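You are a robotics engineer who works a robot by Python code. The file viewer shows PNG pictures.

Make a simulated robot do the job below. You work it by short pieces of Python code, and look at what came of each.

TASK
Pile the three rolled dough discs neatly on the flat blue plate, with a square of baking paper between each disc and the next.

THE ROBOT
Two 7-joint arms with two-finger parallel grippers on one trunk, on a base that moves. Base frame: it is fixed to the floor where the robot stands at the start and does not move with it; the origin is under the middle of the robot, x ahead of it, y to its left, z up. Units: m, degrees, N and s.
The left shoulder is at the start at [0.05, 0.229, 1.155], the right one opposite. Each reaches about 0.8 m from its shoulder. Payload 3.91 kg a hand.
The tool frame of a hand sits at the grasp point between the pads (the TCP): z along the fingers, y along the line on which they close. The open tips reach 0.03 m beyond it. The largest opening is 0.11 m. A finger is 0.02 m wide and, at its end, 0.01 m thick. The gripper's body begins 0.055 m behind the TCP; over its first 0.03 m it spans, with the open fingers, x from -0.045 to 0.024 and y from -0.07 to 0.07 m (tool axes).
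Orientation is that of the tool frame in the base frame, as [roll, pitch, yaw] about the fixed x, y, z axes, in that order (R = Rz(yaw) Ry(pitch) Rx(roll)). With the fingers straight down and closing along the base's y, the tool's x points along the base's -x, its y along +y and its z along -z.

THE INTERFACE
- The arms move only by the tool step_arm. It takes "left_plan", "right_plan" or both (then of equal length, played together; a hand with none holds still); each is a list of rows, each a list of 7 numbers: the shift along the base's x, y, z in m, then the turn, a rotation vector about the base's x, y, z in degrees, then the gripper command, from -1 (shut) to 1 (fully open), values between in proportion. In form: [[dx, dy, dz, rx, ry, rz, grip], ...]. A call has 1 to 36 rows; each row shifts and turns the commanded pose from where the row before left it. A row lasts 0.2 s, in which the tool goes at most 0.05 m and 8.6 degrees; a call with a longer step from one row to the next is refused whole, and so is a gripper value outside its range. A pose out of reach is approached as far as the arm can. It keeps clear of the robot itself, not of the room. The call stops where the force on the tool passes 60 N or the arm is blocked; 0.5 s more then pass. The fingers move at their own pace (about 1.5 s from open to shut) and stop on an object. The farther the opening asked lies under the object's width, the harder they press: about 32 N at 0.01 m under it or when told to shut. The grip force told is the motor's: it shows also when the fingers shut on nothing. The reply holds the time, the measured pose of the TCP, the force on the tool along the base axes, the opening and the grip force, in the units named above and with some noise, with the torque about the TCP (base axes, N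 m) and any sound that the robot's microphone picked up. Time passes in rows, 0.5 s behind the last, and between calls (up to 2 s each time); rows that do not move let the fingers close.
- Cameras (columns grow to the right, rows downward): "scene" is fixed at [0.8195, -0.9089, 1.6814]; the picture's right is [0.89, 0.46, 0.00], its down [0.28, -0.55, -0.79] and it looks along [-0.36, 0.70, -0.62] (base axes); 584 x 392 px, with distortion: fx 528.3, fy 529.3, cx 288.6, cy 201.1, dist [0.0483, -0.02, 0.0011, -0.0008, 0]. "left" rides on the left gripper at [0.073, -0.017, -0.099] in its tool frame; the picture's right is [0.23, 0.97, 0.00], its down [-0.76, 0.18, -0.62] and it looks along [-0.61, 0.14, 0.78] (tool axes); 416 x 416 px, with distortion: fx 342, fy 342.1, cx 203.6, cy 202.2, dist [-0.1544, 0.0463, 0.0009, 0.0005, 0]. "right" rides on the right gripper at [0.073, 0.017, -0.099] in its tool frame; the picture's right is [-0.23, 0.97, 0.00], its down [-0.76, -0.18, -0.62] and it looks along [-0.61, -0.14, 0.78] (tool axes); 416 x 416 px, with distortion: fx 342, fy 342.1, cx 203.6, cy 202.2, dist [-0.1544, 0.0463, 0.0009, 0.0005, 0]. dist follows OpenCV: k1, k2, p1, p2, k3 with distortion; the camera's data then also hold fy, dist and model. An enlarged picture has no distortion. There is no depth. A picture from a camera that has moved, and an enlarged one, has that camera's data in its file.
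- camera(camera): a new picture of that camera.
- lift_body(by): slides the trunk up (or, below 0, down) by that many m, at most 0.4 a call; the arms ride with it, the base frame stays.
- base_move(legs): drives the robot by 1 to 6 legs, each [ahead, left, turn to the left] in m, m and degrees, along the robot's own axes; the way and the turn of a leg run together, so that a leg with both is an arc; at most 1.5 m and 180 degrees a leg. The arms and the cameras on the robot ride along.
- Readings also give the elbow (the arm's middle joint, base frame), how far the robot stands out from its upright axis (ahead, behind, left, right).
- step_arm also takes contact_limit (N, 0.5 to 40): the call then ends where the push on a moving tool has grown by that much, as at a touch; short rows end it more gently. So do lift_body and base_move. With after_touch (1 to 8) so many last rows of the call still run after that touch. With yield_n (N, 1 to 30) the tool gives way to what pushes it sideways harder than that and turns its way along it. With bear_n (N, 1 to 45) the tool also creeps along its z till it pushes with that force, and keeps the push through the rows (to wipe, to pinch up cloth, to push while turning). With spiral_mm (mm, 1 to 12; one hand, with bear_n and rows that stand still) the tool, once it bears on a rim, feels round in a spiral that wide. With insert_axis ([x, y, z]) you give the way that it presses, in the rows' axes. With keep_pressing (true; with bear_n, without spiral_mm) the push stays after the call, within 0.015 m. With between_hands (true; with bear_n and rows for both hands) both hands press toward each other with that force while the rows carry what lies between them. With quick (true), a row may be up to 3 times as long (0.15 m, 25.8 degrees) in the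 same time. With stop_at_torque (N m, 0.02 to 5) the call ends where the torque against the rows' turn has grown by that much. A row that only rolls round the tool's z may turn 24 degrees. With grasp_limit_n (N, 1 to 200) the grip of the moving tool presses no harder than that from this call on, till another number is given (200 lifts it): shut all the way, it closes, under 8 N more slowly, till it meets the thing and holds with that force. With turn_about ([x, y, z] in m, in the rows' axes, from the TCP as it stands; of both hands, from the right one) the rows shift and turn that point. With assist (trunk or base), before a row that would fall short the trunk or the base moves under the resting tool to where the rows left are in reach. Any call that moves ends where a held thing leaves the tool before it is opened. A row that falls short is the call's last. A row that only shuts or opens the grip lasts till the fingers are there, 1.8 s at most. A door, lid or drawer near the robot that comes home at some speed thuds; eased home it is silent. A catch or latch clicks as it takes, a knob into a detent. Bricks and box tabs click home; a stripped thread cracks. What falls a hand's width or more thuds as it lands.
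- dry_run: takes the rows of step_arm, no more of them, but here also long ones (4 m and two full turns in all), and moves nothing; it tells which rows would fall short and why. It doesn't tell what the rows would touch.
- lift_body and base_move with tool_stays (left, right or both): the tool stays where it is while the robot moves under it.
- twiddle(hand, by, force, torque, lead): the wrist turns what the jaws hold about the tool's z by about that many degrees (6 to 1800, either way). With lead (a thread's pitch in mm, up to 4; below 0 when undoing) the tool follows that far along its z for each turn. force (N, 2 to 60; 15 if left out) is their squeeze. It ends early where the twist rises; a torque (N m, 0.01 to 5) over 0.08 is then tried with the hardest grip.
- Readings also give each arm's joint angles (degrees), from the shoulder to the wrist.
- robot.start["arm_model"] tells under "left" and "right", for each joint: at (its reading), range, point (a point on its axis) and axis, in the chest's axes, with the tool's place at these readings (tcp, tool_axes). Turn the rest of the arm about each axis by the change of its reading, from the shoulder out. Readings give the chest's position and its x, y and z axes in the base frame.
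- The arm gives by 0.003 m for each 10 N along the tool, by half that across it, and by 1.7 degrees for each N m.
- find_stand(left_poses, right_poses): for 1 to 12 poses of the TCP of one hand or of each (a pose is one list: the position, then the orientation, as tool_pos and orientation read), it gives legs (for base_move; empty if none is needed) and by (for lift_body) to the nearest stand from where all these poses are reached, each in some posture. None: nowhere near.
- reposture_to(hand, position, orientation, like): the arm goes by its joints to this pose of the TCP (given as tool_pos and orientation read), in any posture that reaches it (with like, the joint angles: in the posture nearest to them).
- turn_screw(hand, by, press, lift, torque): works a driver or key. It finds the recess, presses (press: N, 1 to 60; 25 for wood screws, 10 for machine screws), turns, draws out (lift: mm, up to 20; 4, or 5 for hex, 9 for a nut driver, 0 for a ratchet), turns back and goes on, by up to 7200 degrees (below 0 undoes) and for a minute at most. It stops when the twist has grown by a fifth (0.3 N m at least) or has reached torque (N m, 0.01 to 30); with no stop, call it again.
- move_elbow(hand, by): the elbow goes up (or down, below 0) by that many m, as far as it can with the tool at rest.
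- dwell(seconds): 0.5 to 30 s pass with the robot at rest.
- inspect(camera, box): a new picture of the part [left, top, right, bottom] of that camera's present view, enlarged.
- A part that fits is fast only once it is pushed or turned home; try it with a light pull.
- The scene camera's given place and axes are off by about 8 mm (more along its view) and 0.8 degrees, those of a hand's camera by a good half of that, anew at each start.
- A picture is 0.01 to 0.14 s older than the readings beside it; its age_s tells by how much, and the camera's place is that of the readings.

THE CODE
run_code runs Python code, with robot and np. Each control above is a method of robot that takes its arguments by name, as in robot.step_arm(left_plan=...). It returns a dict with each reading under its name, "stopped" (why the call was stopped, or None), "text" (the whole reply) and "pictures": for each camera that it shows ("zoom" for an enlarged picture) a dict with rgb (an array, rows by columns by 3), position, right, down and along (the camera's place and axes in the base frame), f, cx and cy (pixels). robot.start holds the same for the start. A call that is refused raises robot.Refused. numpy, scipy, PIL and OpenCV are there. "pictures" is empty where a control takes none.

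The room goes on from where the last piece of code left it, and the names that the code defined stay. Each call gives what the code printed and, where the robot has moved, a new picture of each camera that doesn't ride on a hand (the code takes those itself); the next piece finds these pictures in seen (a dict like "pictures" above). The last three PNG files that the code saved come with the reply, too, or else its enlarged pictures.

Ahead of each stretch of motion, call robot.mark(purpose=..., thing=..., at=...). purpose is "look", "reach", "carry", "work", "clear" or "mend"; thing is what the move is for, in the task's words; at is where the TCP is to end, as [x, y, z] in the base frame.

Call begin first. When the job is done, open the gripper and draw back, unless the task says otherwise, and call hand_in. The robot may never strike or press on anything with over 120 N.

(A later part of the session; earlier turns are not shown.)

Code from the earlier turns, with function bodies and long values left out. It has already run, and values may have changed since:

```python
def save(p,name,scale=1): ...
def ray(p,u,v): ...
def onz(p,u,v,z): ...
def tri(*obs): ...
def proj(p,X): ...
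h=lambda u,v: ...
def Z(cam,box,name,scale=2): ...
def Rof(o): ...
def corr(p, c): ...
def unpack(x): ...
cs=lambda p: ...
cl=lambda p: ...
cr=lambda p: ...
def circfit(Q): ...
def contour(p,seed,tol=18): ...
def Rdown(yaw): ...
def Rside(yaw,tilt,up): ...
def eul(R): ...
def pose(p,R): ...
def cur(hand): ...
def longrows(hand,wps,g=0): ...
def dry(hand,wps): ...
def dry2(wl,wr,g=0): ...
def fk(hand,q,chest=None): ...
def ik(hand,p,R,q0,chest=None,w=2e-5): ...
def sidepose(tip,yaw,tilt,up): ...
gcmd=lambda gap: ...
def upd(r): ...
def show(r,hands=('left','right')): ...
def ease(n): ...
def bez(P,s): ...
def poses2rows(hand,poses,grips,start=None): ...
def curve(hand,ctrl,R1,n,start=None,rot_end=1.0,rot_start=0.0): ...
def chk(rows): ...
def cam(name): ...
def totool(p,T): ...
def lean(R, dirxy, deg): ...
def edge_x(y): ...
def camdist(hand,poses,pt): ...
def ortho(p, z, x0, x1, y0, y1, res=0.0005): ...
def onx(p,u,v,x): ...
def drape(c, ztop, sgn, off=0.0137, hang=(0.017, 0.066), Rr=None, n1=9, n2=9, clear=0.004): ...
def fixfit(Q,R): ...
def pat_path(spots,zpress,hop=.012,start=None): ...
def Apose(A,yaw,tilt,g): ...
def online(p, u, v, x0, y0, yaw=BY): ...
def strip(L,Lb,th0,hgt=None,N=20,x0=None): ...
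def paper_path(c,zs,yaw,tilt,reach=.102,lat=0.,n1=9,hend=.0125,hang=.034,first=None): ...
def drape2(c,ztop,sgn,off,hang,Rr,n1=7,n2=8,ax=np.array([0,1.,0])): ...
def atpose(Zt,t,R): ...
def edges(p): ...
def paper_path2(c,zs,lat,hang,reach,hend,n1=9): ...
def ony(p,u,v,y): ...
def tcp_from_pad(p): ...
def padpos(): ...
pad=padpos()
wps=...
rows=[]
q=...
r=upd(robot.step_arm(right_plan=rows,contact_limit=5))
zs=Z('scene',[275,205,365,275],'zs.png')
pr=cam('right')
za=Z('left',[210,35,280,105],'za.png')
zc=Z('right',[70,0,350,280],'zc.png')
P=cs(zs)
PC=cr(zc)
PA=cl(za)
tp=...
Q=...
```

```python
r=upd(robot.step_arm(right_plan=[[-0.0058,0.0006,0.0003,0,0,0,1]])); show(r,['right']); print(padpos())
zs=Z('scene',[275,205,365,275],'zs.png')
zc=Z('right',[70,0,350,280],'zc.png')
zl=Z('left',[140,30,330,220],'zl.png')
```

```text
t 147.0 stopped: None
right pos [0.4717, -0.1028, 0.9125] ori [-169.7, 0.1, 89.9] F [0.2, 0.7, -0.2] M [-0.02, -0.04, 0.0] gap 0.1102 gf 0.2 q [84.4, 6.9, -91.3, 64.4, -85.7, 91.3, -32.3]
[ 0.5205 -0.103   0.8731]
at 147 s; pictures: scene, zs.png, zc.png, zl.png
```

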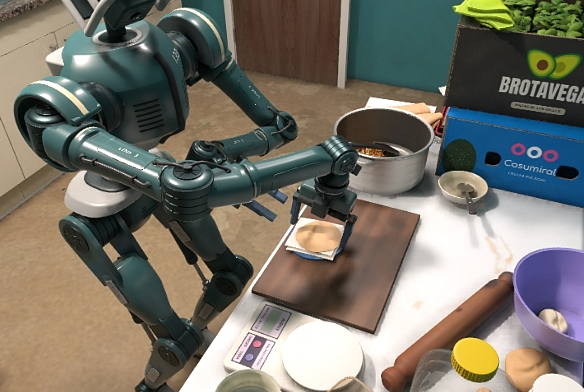

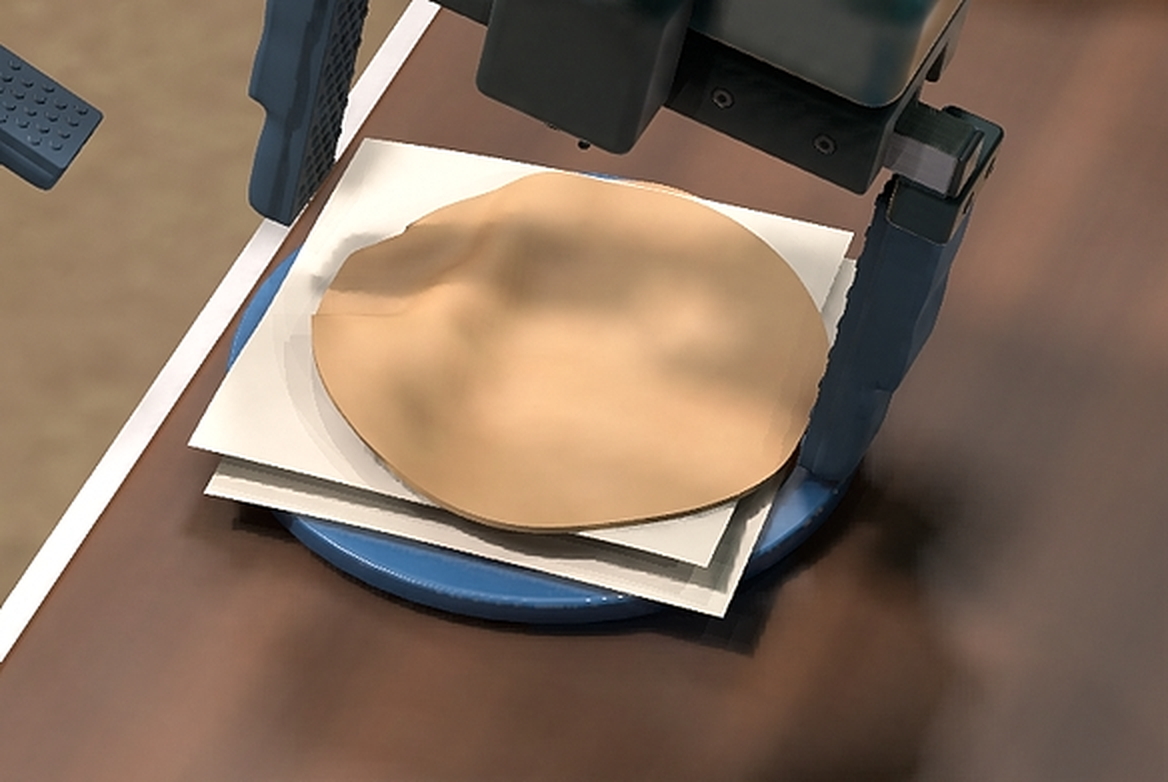

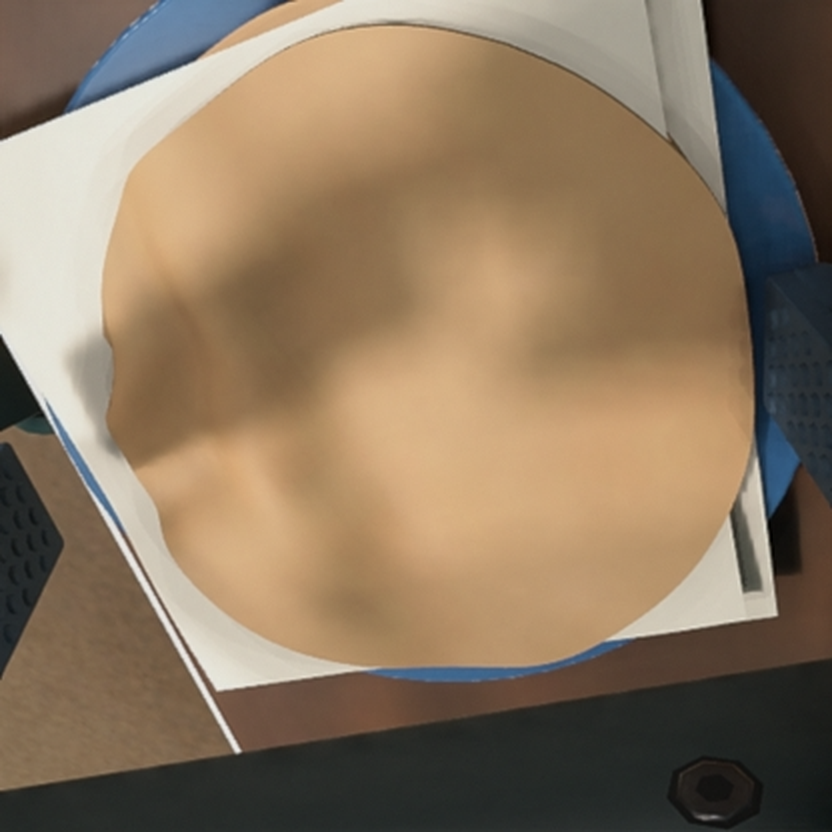

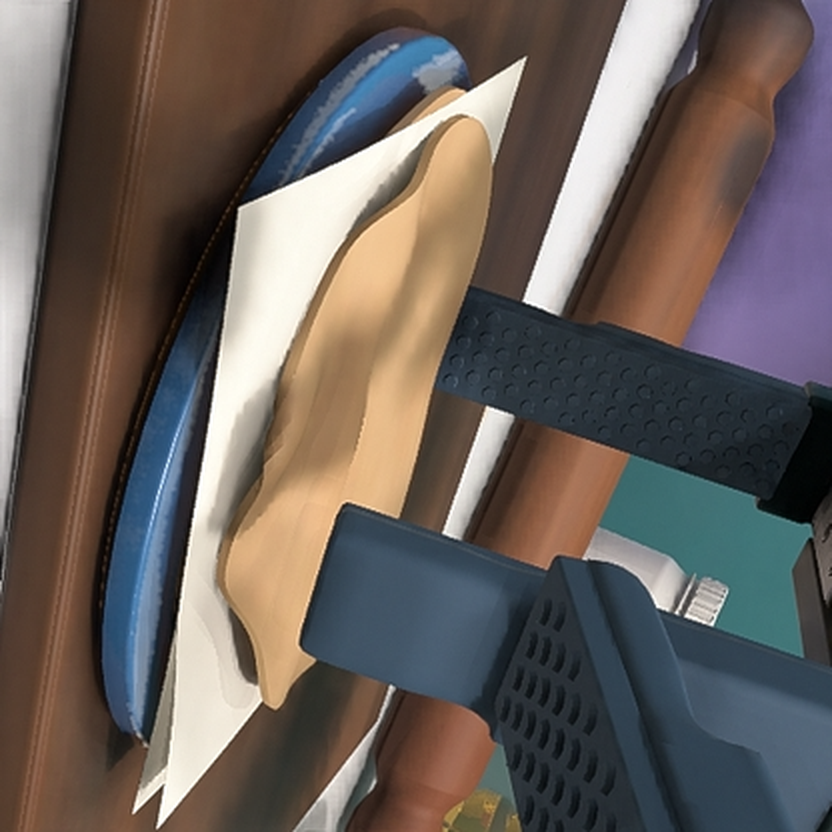

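```python
P=cs(zs); PC=cr(zc); PLc=cl(zl)
print('p2 nr',tri((P,*h(188,444)),(PLc,*h(158,829)),(PC,*h(218,690))))
print('p2 nl',tri((P,*h(365,138)),(PLc,*h(238,206))))
print('p2 fl',tri((P,*h(854,232)),(PLc,*h(526,56))))
print('p1 nr',tri((P,*h(204,493)),(PLc,*h(133,813))))
print('p1 fr',tri((P,*h(725,617)),(PC,*h(778,615))))
for z in(.874,.876,.878):
    print(z,'near edge',[np.round(onz(PC,*h(u,v),z),4)[:2] for u,v in [(2,335),(48,402),(122,535),(218,690)]])
print('far pad',[np.round(onz(PC,*h(u,v),.8745),4)[:2] for u,v in [(766,280),(766,385)]])
print('disc far',[np.round(onz(PC,*h(u,v),.877),4)[:2] for u,v in [(742,270),(751,340),(754,420),(745,475)]])
print('p2 far',[np.round(onz(PC,*h(u,v),.876),4)[:2] for u,v in [(645,2),(668,135),(730,520),(743,590)]])
print('p1 far',[np.round(onz(PC,*h(u,v),.873),4)[:2] for u,v in [(700,2),(727,215),(757,450),(778,615)]])
p,R=cur('right'); ee=R[:,1]*np.sign(R[0,1])
for s in(-1,1):
    X=p+.03*R[:,2]-.0551*ee+s*.01*R[:,0]; print('near pad',np.round(X,4),np.round(proj(P,X)*2+.5),np.round(proj(PLc,X)*2+.5))
    X=p+.03*R[:,2]+.0551*ee+s*.01*R[:,0]; print('far pad',np.round(X,4),np.round(proj(P,X)*2+.5),np.round(proj(PC,X)*2+.5))
zd=Z('scene',[284,210,324,250],'zd.png')
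ze=Z('scene',[318,222,352,256],'ze.png')
```

```text
p2 nr (array([ 0.4149, -0.1608,  0.8781]), [0.0003, 0.0006, 0.0007])
p2 nl (array([ 0.4028, -0.0568,  0.8723]), [0.0001, 0.0001])
p2 fl (array([ 0.5066, -0.0445,  0.876 ]), [0.0001, 0.0001])
p1 nr (array([ 0.4205, -0.1654,  0.8714]), [0.0003, 0.0003])
p1 fr (array([ 0.5244, -0.1534,  0.8717]), [0.0001, 0.0001])
0.874 near edge [array([ 0.4053, -0.0815]), array([ 0.4073, -0.094 ]), array([ 0.4085, -0.1222]), array([ 0.4125, -0.1639])]
0.876 near edge [array([ 0.4068, -0.0808]), array([ 0.4088, -0.0931]), array([ 0.41  , -0.1209]), array([ 0.4139, -0.1619])]
0.878 near edge [array([ 0.4084, -0.0801]), array([ 0.4104, -0.0922]), array([ 0.4115, -0.1195]), array([ 0.4154, -0.16  ])]
far pad [array([ 0.5211, -0.0911]), array([ 0.5213, -0.1066])]
disc far [array([ 0.5179, -0.0882]), array([ 0.519 , -0.0981]), array([ 0.5195, -0.1107]), array([ 0.5183, -0.12  ])]
p2 far [array([ 0.5077, -0.0558]), array([ 0.5095, -0.0703]), array([ 0.5162, -0.1288]), array([ 0.5181, -0.1435])]
p1 far [array([ 0.5137, -0.0576]), array([ 0.5164, -0.0822]), array([ 0.5204, -0.1183]), array([ 0.5241, -0.1522])]
near pad [ 0.4121 -0.1127  0.8929] [[286. 235.]] [[299. 632.]]
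far pad [ 0.5205 -0.113   0.8731] [[788. 472.]] [[758. 420.]]
near pad [ 0.4121 -0.0927  0.8928] [[330. 176.]] [[336. 510.]]
far pad [ 0.5206 -0.093   0.8731] [[827. 409.]] [[760. 290.]]
at 147 s; pictures: zd.png, ze.png
```

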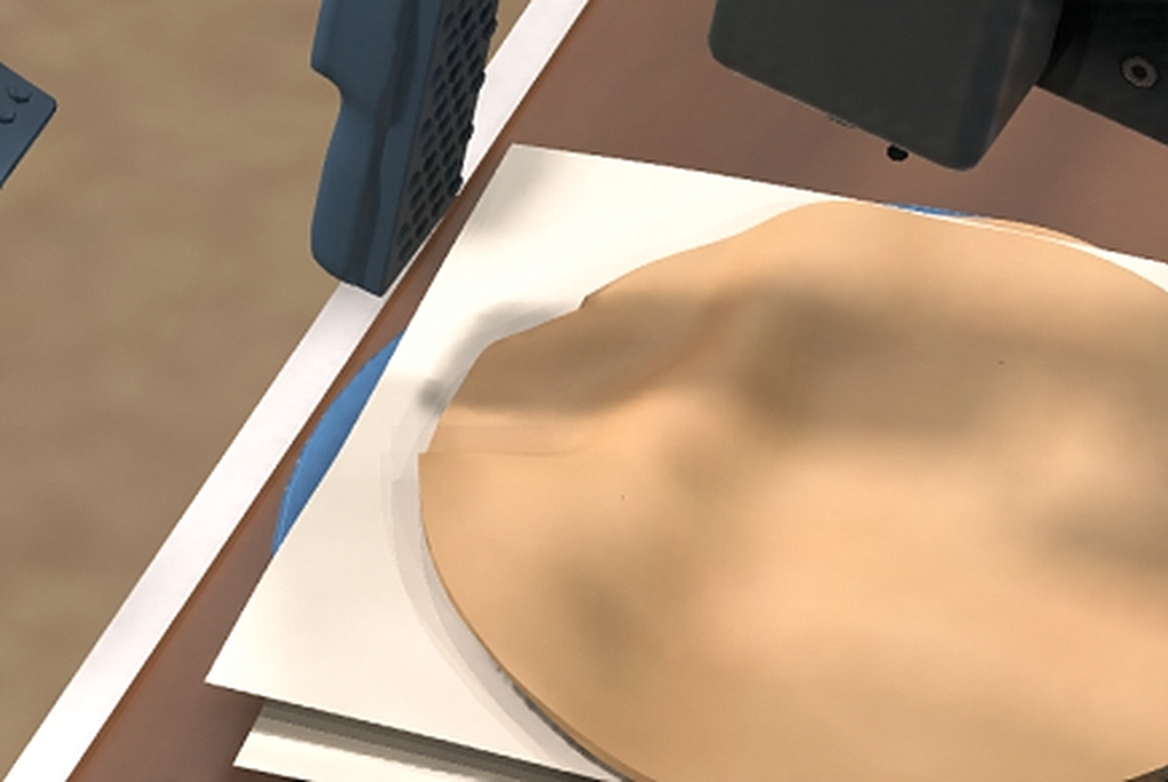

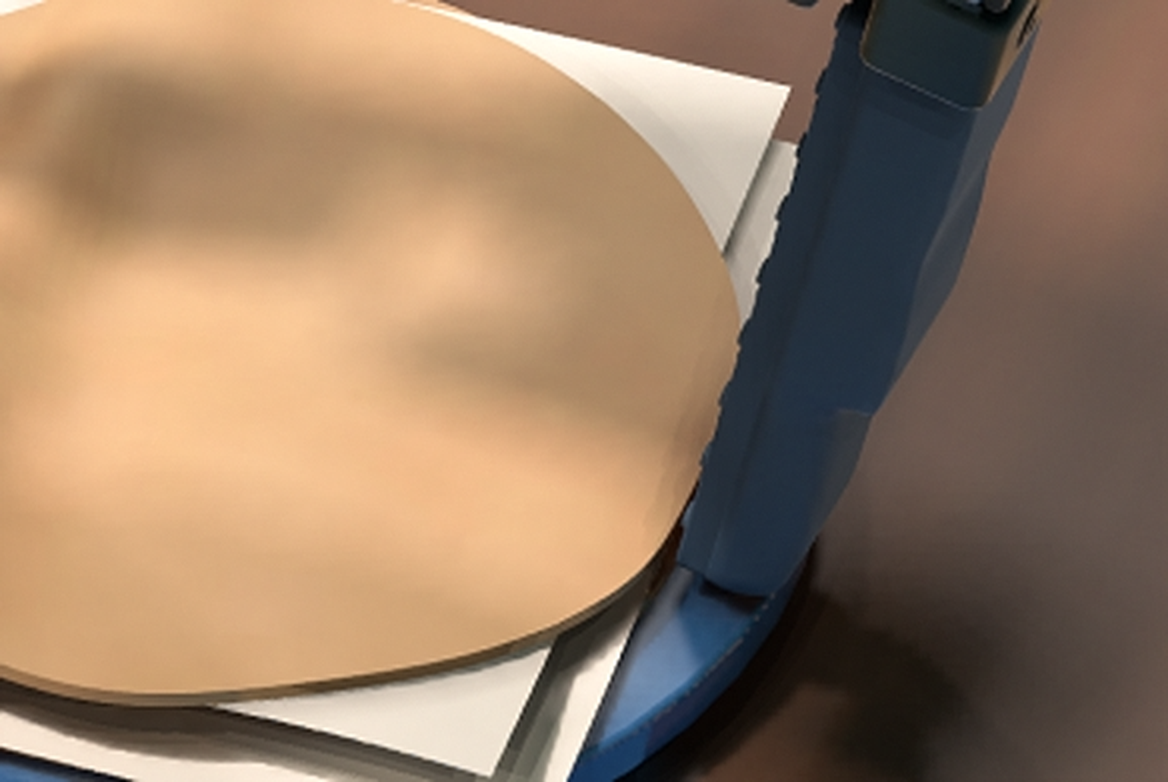

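```python
C=np.array([0.4657,-0.1053]); T=np.array([0.5505,-0.186]); d=(T-C)/np.linalg.norm(T-C); yaw=np.degrees(np.arctan2(d[1],d[0])); print(yaw,np.linalg.norm(T-C))
G=0.085; sc=np.sqrt(.0635**2-(G/2)**2)+0.01; print('contact at',sc)
A=np.r_[C-(sc+0.007)*d,0.8965]; RV=Rdown(yaw)
p0,R0=cur('right')
pr_=[(p0+[0.003,0,0],R0),(p0+[0.006,0,0.004],R0)]
pr_+=curve('right',[p0+[0.008,0,0.04],np.r_[A[:2],0.965],np.r_[A[:2],0.93],A],RV,14,start=pr_[-1],rot_start=0.08,rot_end=0.8)
gr=[1]*5+[gcmd(G)]*11
rowsR=poses2rows('right',pr_,gr); print(chk(rowsR))
for (p,R),g in zip(pr_,gr):
    ee=R[:,1]*np.sign(R[0,1]); hg=(g+1)*.0275
    print(np.round(p,3),'far',np.round(p+.03*R[:,2]+hg*ee,3),'near',np.round(p+.03*R[:,2]-hg*ee,3))
pl0,Rl0=cur('left')
for tgt,yw in [((0.30,0.13,0.96),-10),((0.30,0.13,0.96),0),((0.29,0.15,0.97),-15)]:
    pl_=curve('left',[pl0+[-0.025,0.03,0.01],np.array(tgt)],Rside(yw,25,1),11); pl_+=[pl_[-1]]*5
    rowsL=poses2rows('left',pl_,[gcmd(.06)]*3+[1]*13); print(chk(rowsL))
    print(tgt,yw,robot.dry_run(left_plan=rowsL,right_plan=rowsR)['text'])
```

```text
-43.580878207496205 0.11706207754862373
contact at 0.057180504448341794
(0.0114, 6.04)
[ 0.475 -0.103  0.912] far [ 0.523 -0.103  0.873] near [ 0.415 -0.103  0.893]
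[ 0.478 -0.103  0.916] far [ 0.526 -0.103  0.877] near [ 0.418 -0.103  0.897]
[ 0.477 -0.102  0.922] far [ 0.526 -0.103  0.883] near [ 0.418 -0.102  0.903]
[ 0.475 -0.101  0.929] far [ 0.524 -0.1    0.89 ] near [ 0.416 -0.102  0.909]
[ 0.471 -0.098  0.936] far [ 0.52  -0.093  0.897] near [ 0.412 -0.103  0.915]
[ 0.465 -0.093  0.942] far [ 0.502 -0.086  0.906] near [ 0.419 -0.101  0.918]
[ 0.456 -0.087  0.946] far [ 0.493 -0.076  0.911] near [ 0.412 -0.099  0.921]
[ 0.447 -0.08   0.947] far [ 0.483 -0.066  0.913] near [ 0.404 -0.096  0.922]
[ 0.438 -0.074  0.946] far [ 0.473 -0.055  0.913] near [ 0.398 -0.094  0.919]
[ 0.431 -0.069  0.941] far [ 0.465 -0.046  0.909] near [ 0.393 -0.093  0.914]
[ 0.425 -0.065  0.935] far [ 0.458 -0.039  0.903] near [ 0.391 -0.092  0.906]
[ 0.422 -0.063  0.926] far [ 0.452 -0.033  0.896] near [ 0.391 -0.093  0.897]
[ 0.42  -0.062  0.918] far [ 0.449 -0.031  0.888] near [ 0.391 -0.092  0.888]
[ 0.419 -0.061  0.909] far [ 0.449 -0.03   0.879] near [ 0.39  -0.092  0.879]
[ 0.419 -0.061  0.902] far [ 0.449 -0.03   0.872] near [ 0.39  -0.092  0.872]
[ 0.419 -0.061  0.896] far [ 0.449 -0.03   0.866] near [ 0.39  -0.092  0.866]
(0.0304, 1.42)
(0.3, 0.13, 0.96) -10 left hand would fall short: row 6, 7, 8, 9, 10, 11 (row 6: joint 4 at its end (1 is at the shoulder); short by 0.007 m and 0.0 degrees; the last pose is in reach with the trunk moved by 0.1 m; with assist the robot looks for a place from which the rows are in reach)
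(0.0304, 0.26)
(0.3, 0.13, 0.96) 0 left hand would fall short: row 7, 8, 9, 10, 11 (row 7: joint 4 at its end (1 is at the shoulder); short by 0.025 m and 0.0 degrees; the last pose is in reach with the trunk moved by 0.1 m; with assist the robot looks for a place from which the rows are in reach)
(0.0339, 2.01)
(0.29, 0.15, 0.97) -15 left hand would fall short: row 6, 7, 8, 9, 10, 11 (row 6: joint 4 at its end (1 is at the shoulder); short by 0.02 m and 1.0 degrees; the last pose is in reach with the trunk moved by 0.1 m; with assist the robot looks for a place from which the rows are in reach)
at 147 s; pictures: scene
```

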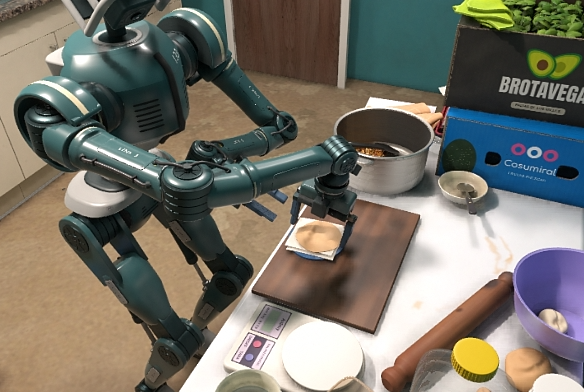

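```python
for tgt,yw,tl in [((0.30,0.10,0.90),-25,15),((0.29,0.10,0.90),-35,15),((0.30,0.08,0.90),-15,15),((0.28,0.10,0.89),-40,10)]:
    pl_=curve('left',[pl0+[-0.02,0.03,0.0],np.array(tgt)],Rside(yw,tl,1),11); pl_+=[pl_[-1]]*5
    rowsL=poses2rows('left',pl_,[gcmd(.06)]*3+[1]*13); print(chk(rowsL))
    print(tgt,yw,robot.dry_run(left_plan=rowsL,right_plan=rowsR)['text'])
```

```text
(0.0253, 3.39)
(0.3, 0.1, 0.9) -25 every row is in reach
(0.0256, 4.5)
(0.29, 0.1, 0.9) -35 every row is in reach
(0.0223, 2.34)
(0.3, 0.08, 0.9) -15 every row is in reach
(0.026, 5.22)
(0.28, 0.1, 0.89) -40 every row is in reach
at 147 s; pictures: scene
```

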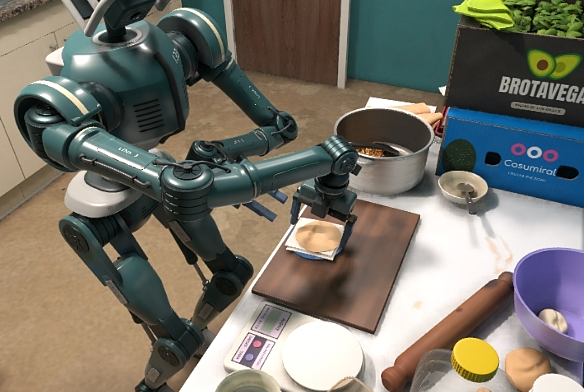

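```python
pl_=curve('left',[pl0+[-0.02,0.03,0.0],np.array((0.29,0.10,0.90))],Rside(-35,15,1),11); pl_+=[pl_[-1]]*5
rowsL=poses2rows('left',pl_,[gcmd(.06)]*3+[1]*13)
robot.mark(purpose='reach',thing='flat blue plate',at=[float(v) for v in A])
r=upd(robot.step_arm(left_plan=rowsL,right_plan=rowsR)); show(r)
zs=Z('scene',[265,195,355,265],'zs.png')
pr=cam('right'); save(pr,'r.png',2)
pl=cam('left'); save(pl,'l.png',2)
```

```text
t 150.7 stopped: None
left pos [0.2913, 0.1004, 0.8985] ori [104.9, 0.0, 55.1] F [0.8, -0.1, -0.3] M [0.03, 0.0, 0.0] gap 0.1099 gf 0.0 q [35.4, 85.0, -95.4, 139.1, -72.3, -36.1, 32.3]
right pos [0.4181, -0.0591, 0.8956] ori [-179.9, 0.1, 136.6] F [-0.4, -0.2, -0.2] M [-0.02, -0.03, -0.02] gap 0.0851 gf 0.2 q [83.8, 6.6, -94.5, 82.3, -95.5, 84.1, -60.3]
at 151 s; pictures: scene, zs.png, r.png, l.png
```

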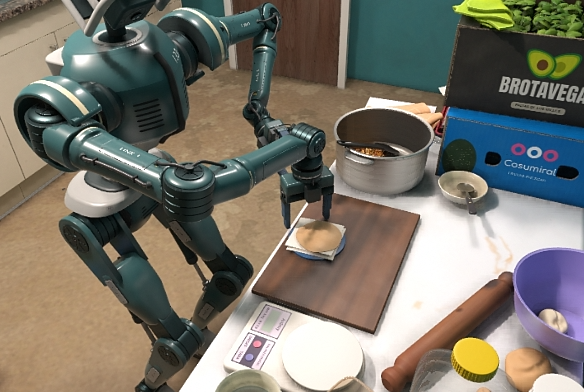

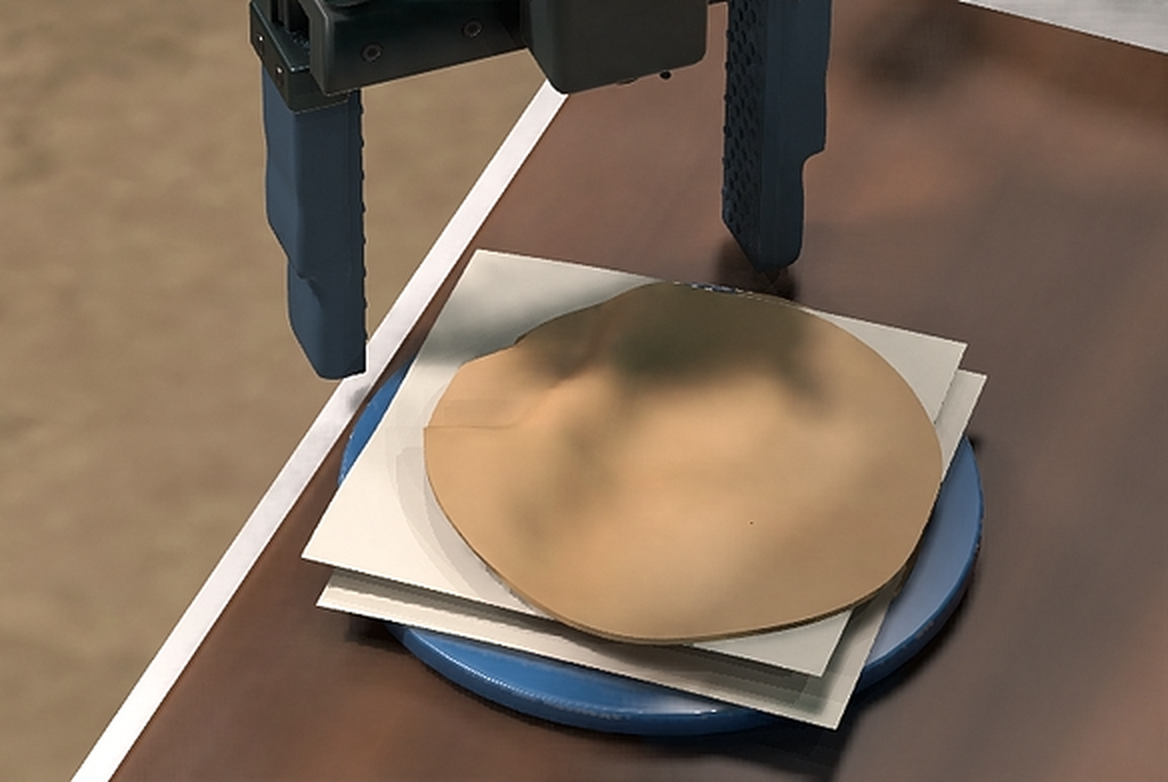

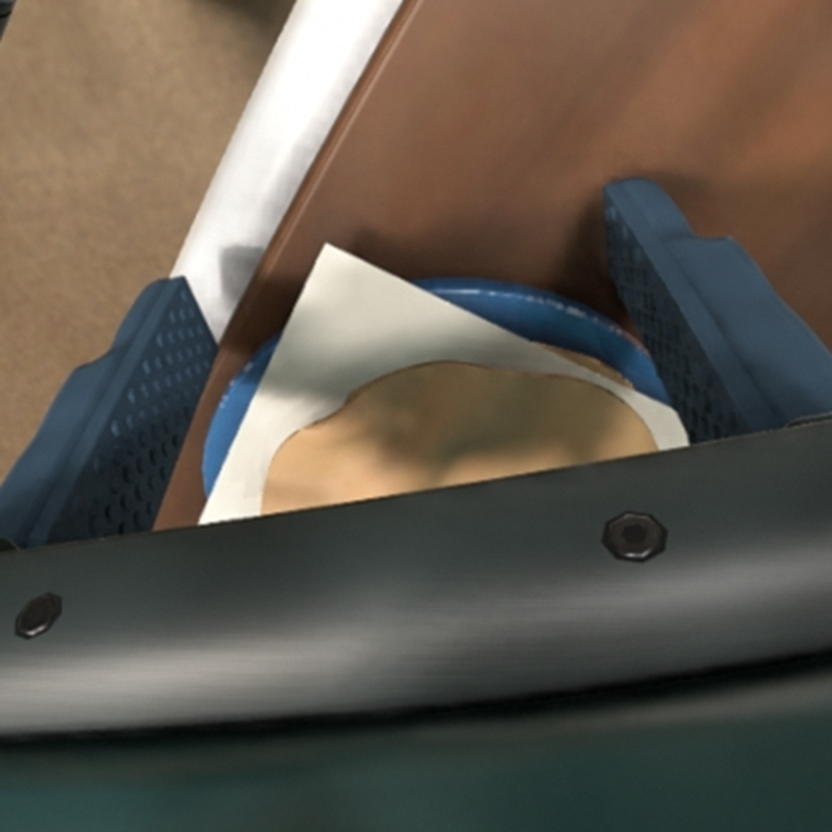

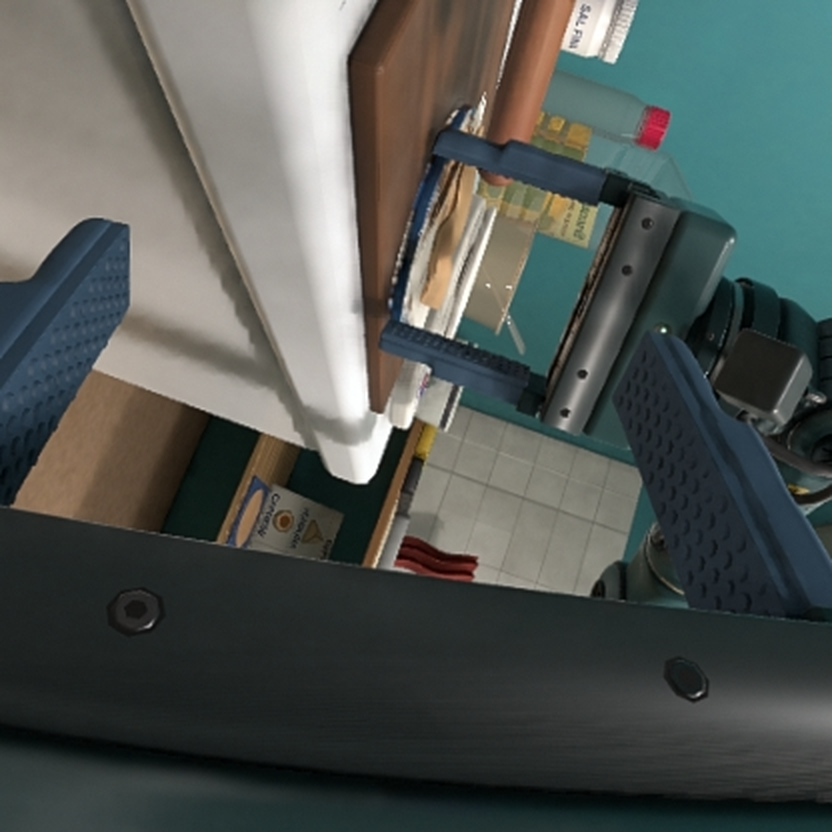

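```python
za=Z('left',[150,40,290,190],'za.png')
zb=Z('left',[180,130,230,190],'zb.png')
zc=Z('left',[200,40,250,100],'zc.png')
```

```text
at 151 s; pictures: za.png, zb.png, zc.png
```

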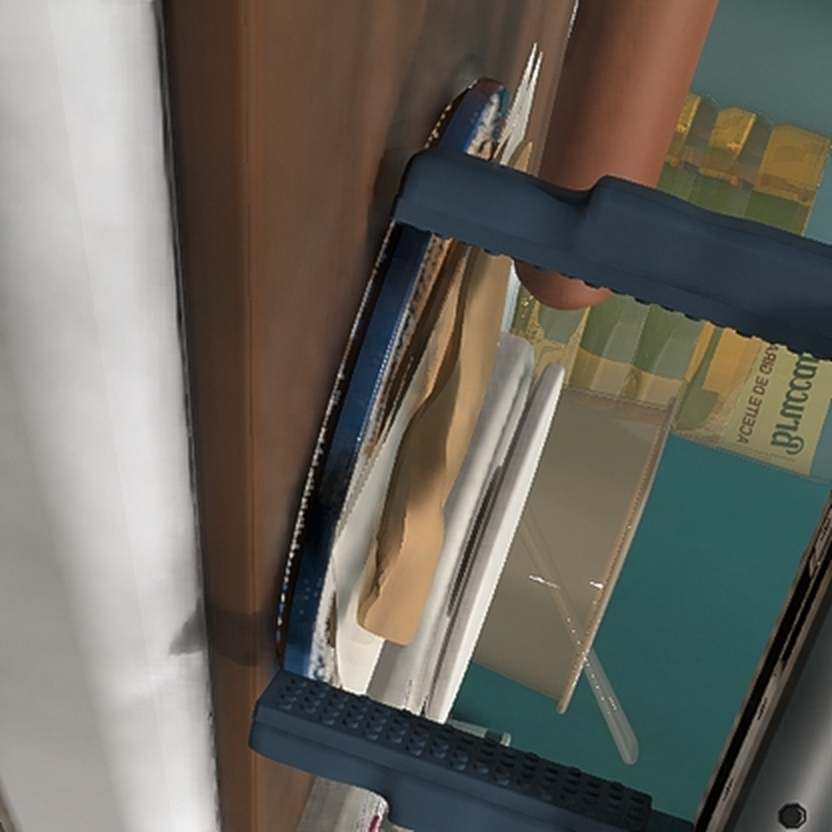

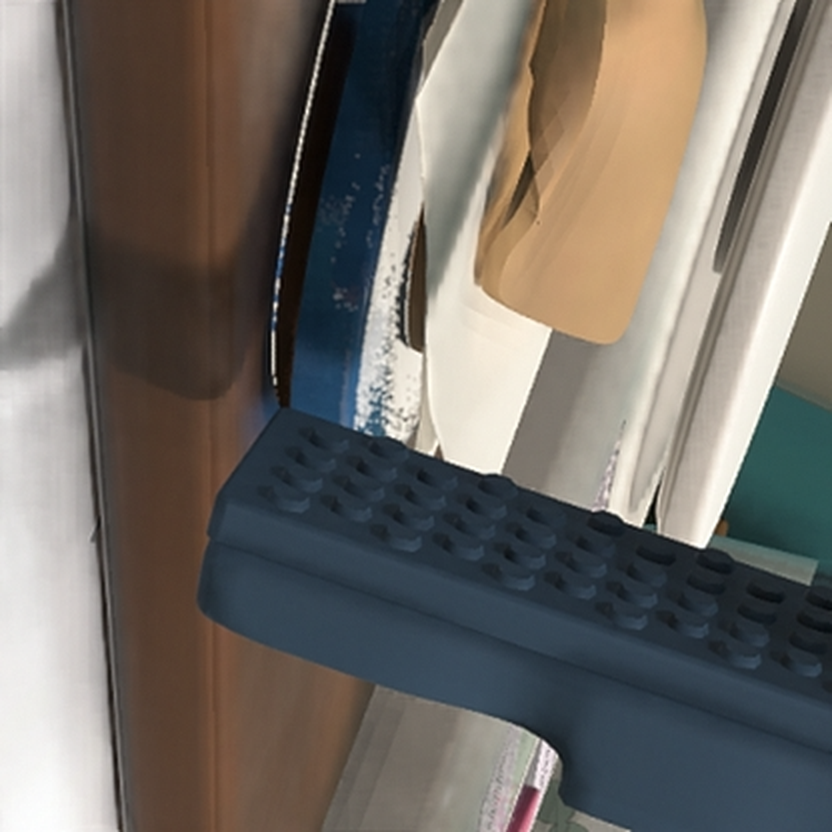

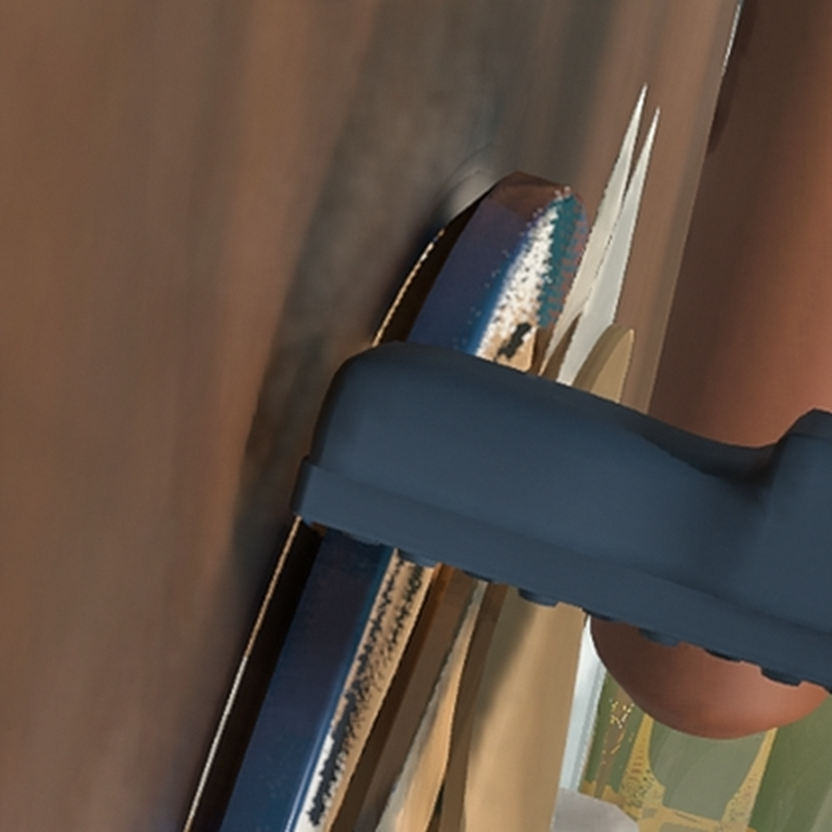

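```python
p0,R0=cur('right'); E=np.r_[T-sc*d,0.8950]; print(E,np.linalg.norm(E-p0))
s=np.r_[0,ease(22)]; rows=[[float(v) for v in (E-p0)*(s[i+1]-s[i])]+[0,0,0,gcmd(G)] for i in range(22)]
print(robot.dry_run(right_plan=rows)['text'])
robot.mark(purpose='carry',thing='flat blue plate',at=[float(v) for v in E])
r=upd(robot.step_arm(right_plan=rows,contact_limit=8)); show(r,['right'])
pp=proj(cs(cam('scene')),[[T[0],T[1],0.875]])[0]; print(pp)
box=[int(pp[0])-45,int(pp[1])-40,int(pp[0])+45,int(pp[1])+30]; print(box)
zs=Z('scene',box,'zs.png')
pr=cam('right'); save(pr,'r.png',2)
```

```text
[ 0.5091 -0.1466  0.895 ] 0.1262154777061053
every row is in reach
t 156.4 stopped: None
right pos [0.5124, -0.1472, 0.8971] ori [-180.0, 0.0, 136.4] F [-1.4, 0.9, 1.6] M [0.01, -0.01, -0.04] gap 0.0852 gf 1.0 q [84.2, 13.5, -93.4, 68.4, -93.4, 83.6, -81.3]
[338.1811 273.1032]
[293, 233, 383, 303]
at 156 s; pictures: scene, zs.png, r.png
```

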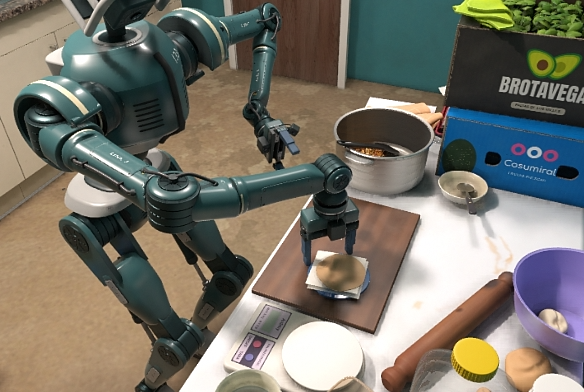

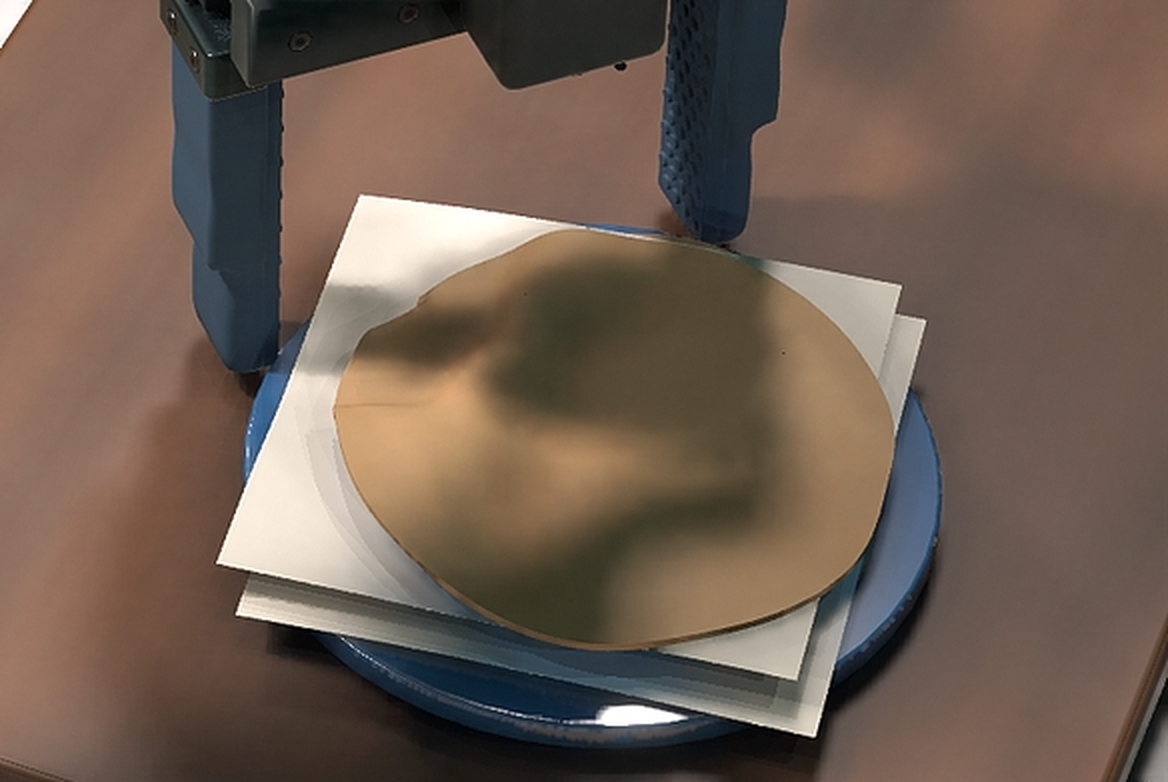

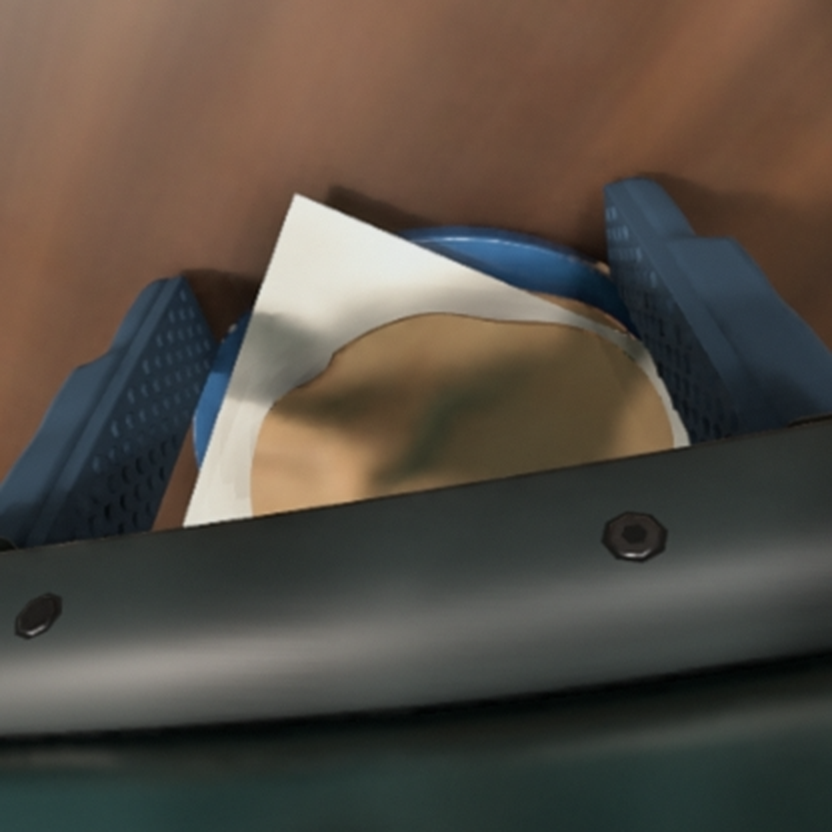

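```python
P=cs(zs)
pl_pts=[(305,322),(265,375),(248,425),(245,470),(340,640),(420,690),(520,720),(620,727),(700,722),(850,660),(905,600),(935,540),(941,490),(932,435),(912,390)]
Q=[onz(P,*h(u,v),.869) for u,v in pl_pts]; c,R,res=circfit(Q); print('plate',np.round(c,4),round(R,4),np.round(res*1000,1))
tp=[(334,410),(350,470),(410,553),(480,610),(560,643),(620,648),(720,632),(810,602),(865,555),(886,490),(895,430),(875,370),(820,300),(750,258),(660,236),(570,230),(490,262),(420,300),(365,335)]
Q=[onz(P,*h(u,v),.878) for u,v in tp]; c,R,res=circfit(Q); print('top',np.round(c,4),round(R,4),np.round(res*1000,1))
p2=[onz(P,*h(u,v),z) for u,v,z in [(216,563,.878),(798,680,.876),(902,285,.876),(360,194,.8725)]]; print('paper2',np.round(np.mean(p2,0),4))
p1=[onz(P,*h(u,v),z) for u,v,z in [(235,614,.8715),(927,319,.872)]]; print('paper1',np.round(np.mean(p1,0),4))
pl=cam('left'); pq=proj(cl(pl),[[T[0],T[1],0.875]])[0]; print(pq)
za=Z('left',[int(pq[0])-52,max(0,int(pq[1])-52),int(pq[0])+52,int(pq[1])+52],'za.png')
```

```text
plate [ 0.5508 -0.1838] 0.0636 [-0.1  0.1 -0.  -0.1  0.1  0.3 -0.1 -0.6  0.1  0.3 -0.2  0.1  0.  -0.
 -0. ]
top [ 0.5553 -0.182 ] 0.0512 [ 1.1 -0.8 -1.8  0.2  1.8  1.3 -0.5  0.5  0.3 -2.1 -1.2 -0.8  0.8  1.5
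  1.   1.8 -2.1 -2.3  0.8]
paper2 [ 0.5452 -0.1819  0.8756]
paper1 [ 0.5513 -0.1859  0.8718]
[236.6656  96.0263]
at 156 s; pictures: za.png
```

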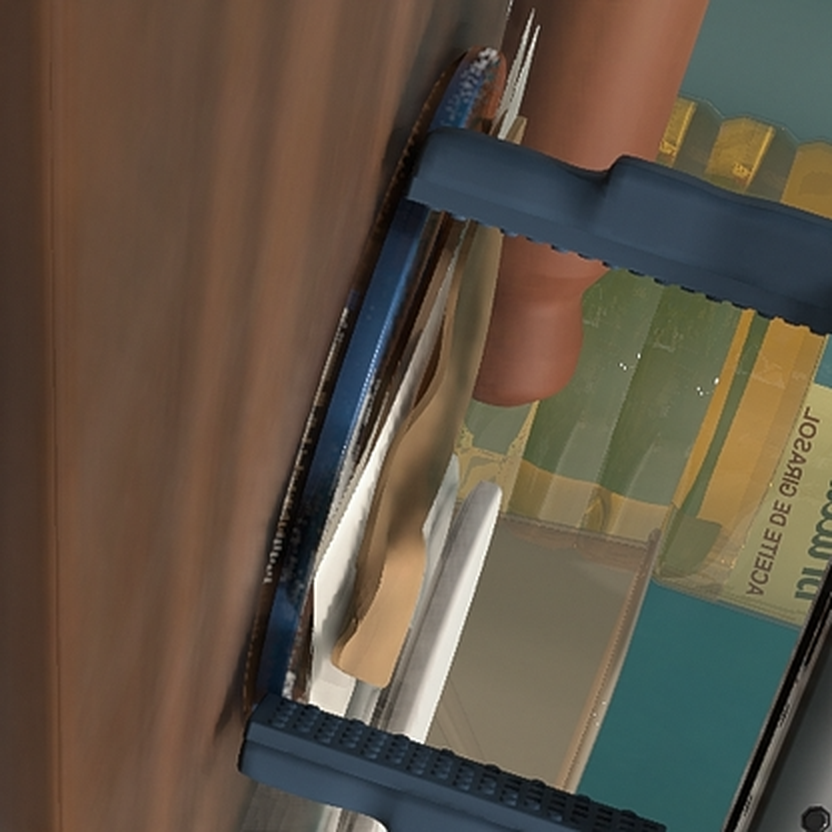

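```python
zb=Z('left',[int(pq[0])-25,int(pq[1])-15,int(pq[0])+25,int(pq[1])+40],'zb.png')
zc=Z('right',[90,100,350,270],'zc.png')
zd=Z('scene',[310,245,350,285],'zd.png')
PA=cl(za)
for uv in [(390,686),(333,660),(425,545),(440,365)]:
    o,dv=ray(PA,*h(*uv))
    out=[]
    for t in np.arange(0.40,0.52,0.01):
        X=o+dv/np.linalg.norm(dv)*t; out.append((np.round(X,3).tolist(),round(float(np.linalg.norm(X[:2]-[0.5553,-0.182])),3)))
    print(uv,[x for x in out if x[1]<0.056])
```

```text
(390, 686) [([0.502, -0.193, 0.887], 0.055), ([0.507, -0.201, 0.887], 0.052), ([0.512, -0.21, 0.886], 0.051), ([0.517, -0.218, 0.886], 0.053)]
(333, 660) [([0.502, -0.191, 0.876], 0.054), ([0.507, -0.2, 0.875], 0.051), ([0.513, -0.208, 0.874], 0.05), ([0.518, -0.217, 0.874], 0.051)]
(425, 545) [([0.512, -0.162, 0.886], 0.048), ([0.517, -0.171, 0.885], 0.04), ([0.523, -0.179, 0.885], 0.032), ([0.529, -0.187, 0.884], 0.027), ([0.534, -0.195, 0.884], 0.025), ([0.54, -0.204, 0.883], 0.027)]
(440, 365) [([0.529, -0.137, 0.879], 0.052), ([0.535, -0.145, 0.879], 0.042), ([0.541, -0.153, 0.878], 0.032), ([0.547, -0.161, 0.877], 0.023), ([0.553, -0.169, 0.877], 0.013), ([0.559, -0.177, 0.876], 0.006), ([0.565, -0.185, 0.875], 0.01)]
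at 156 s; pictures: zb.png, zc.png, zd.png
```

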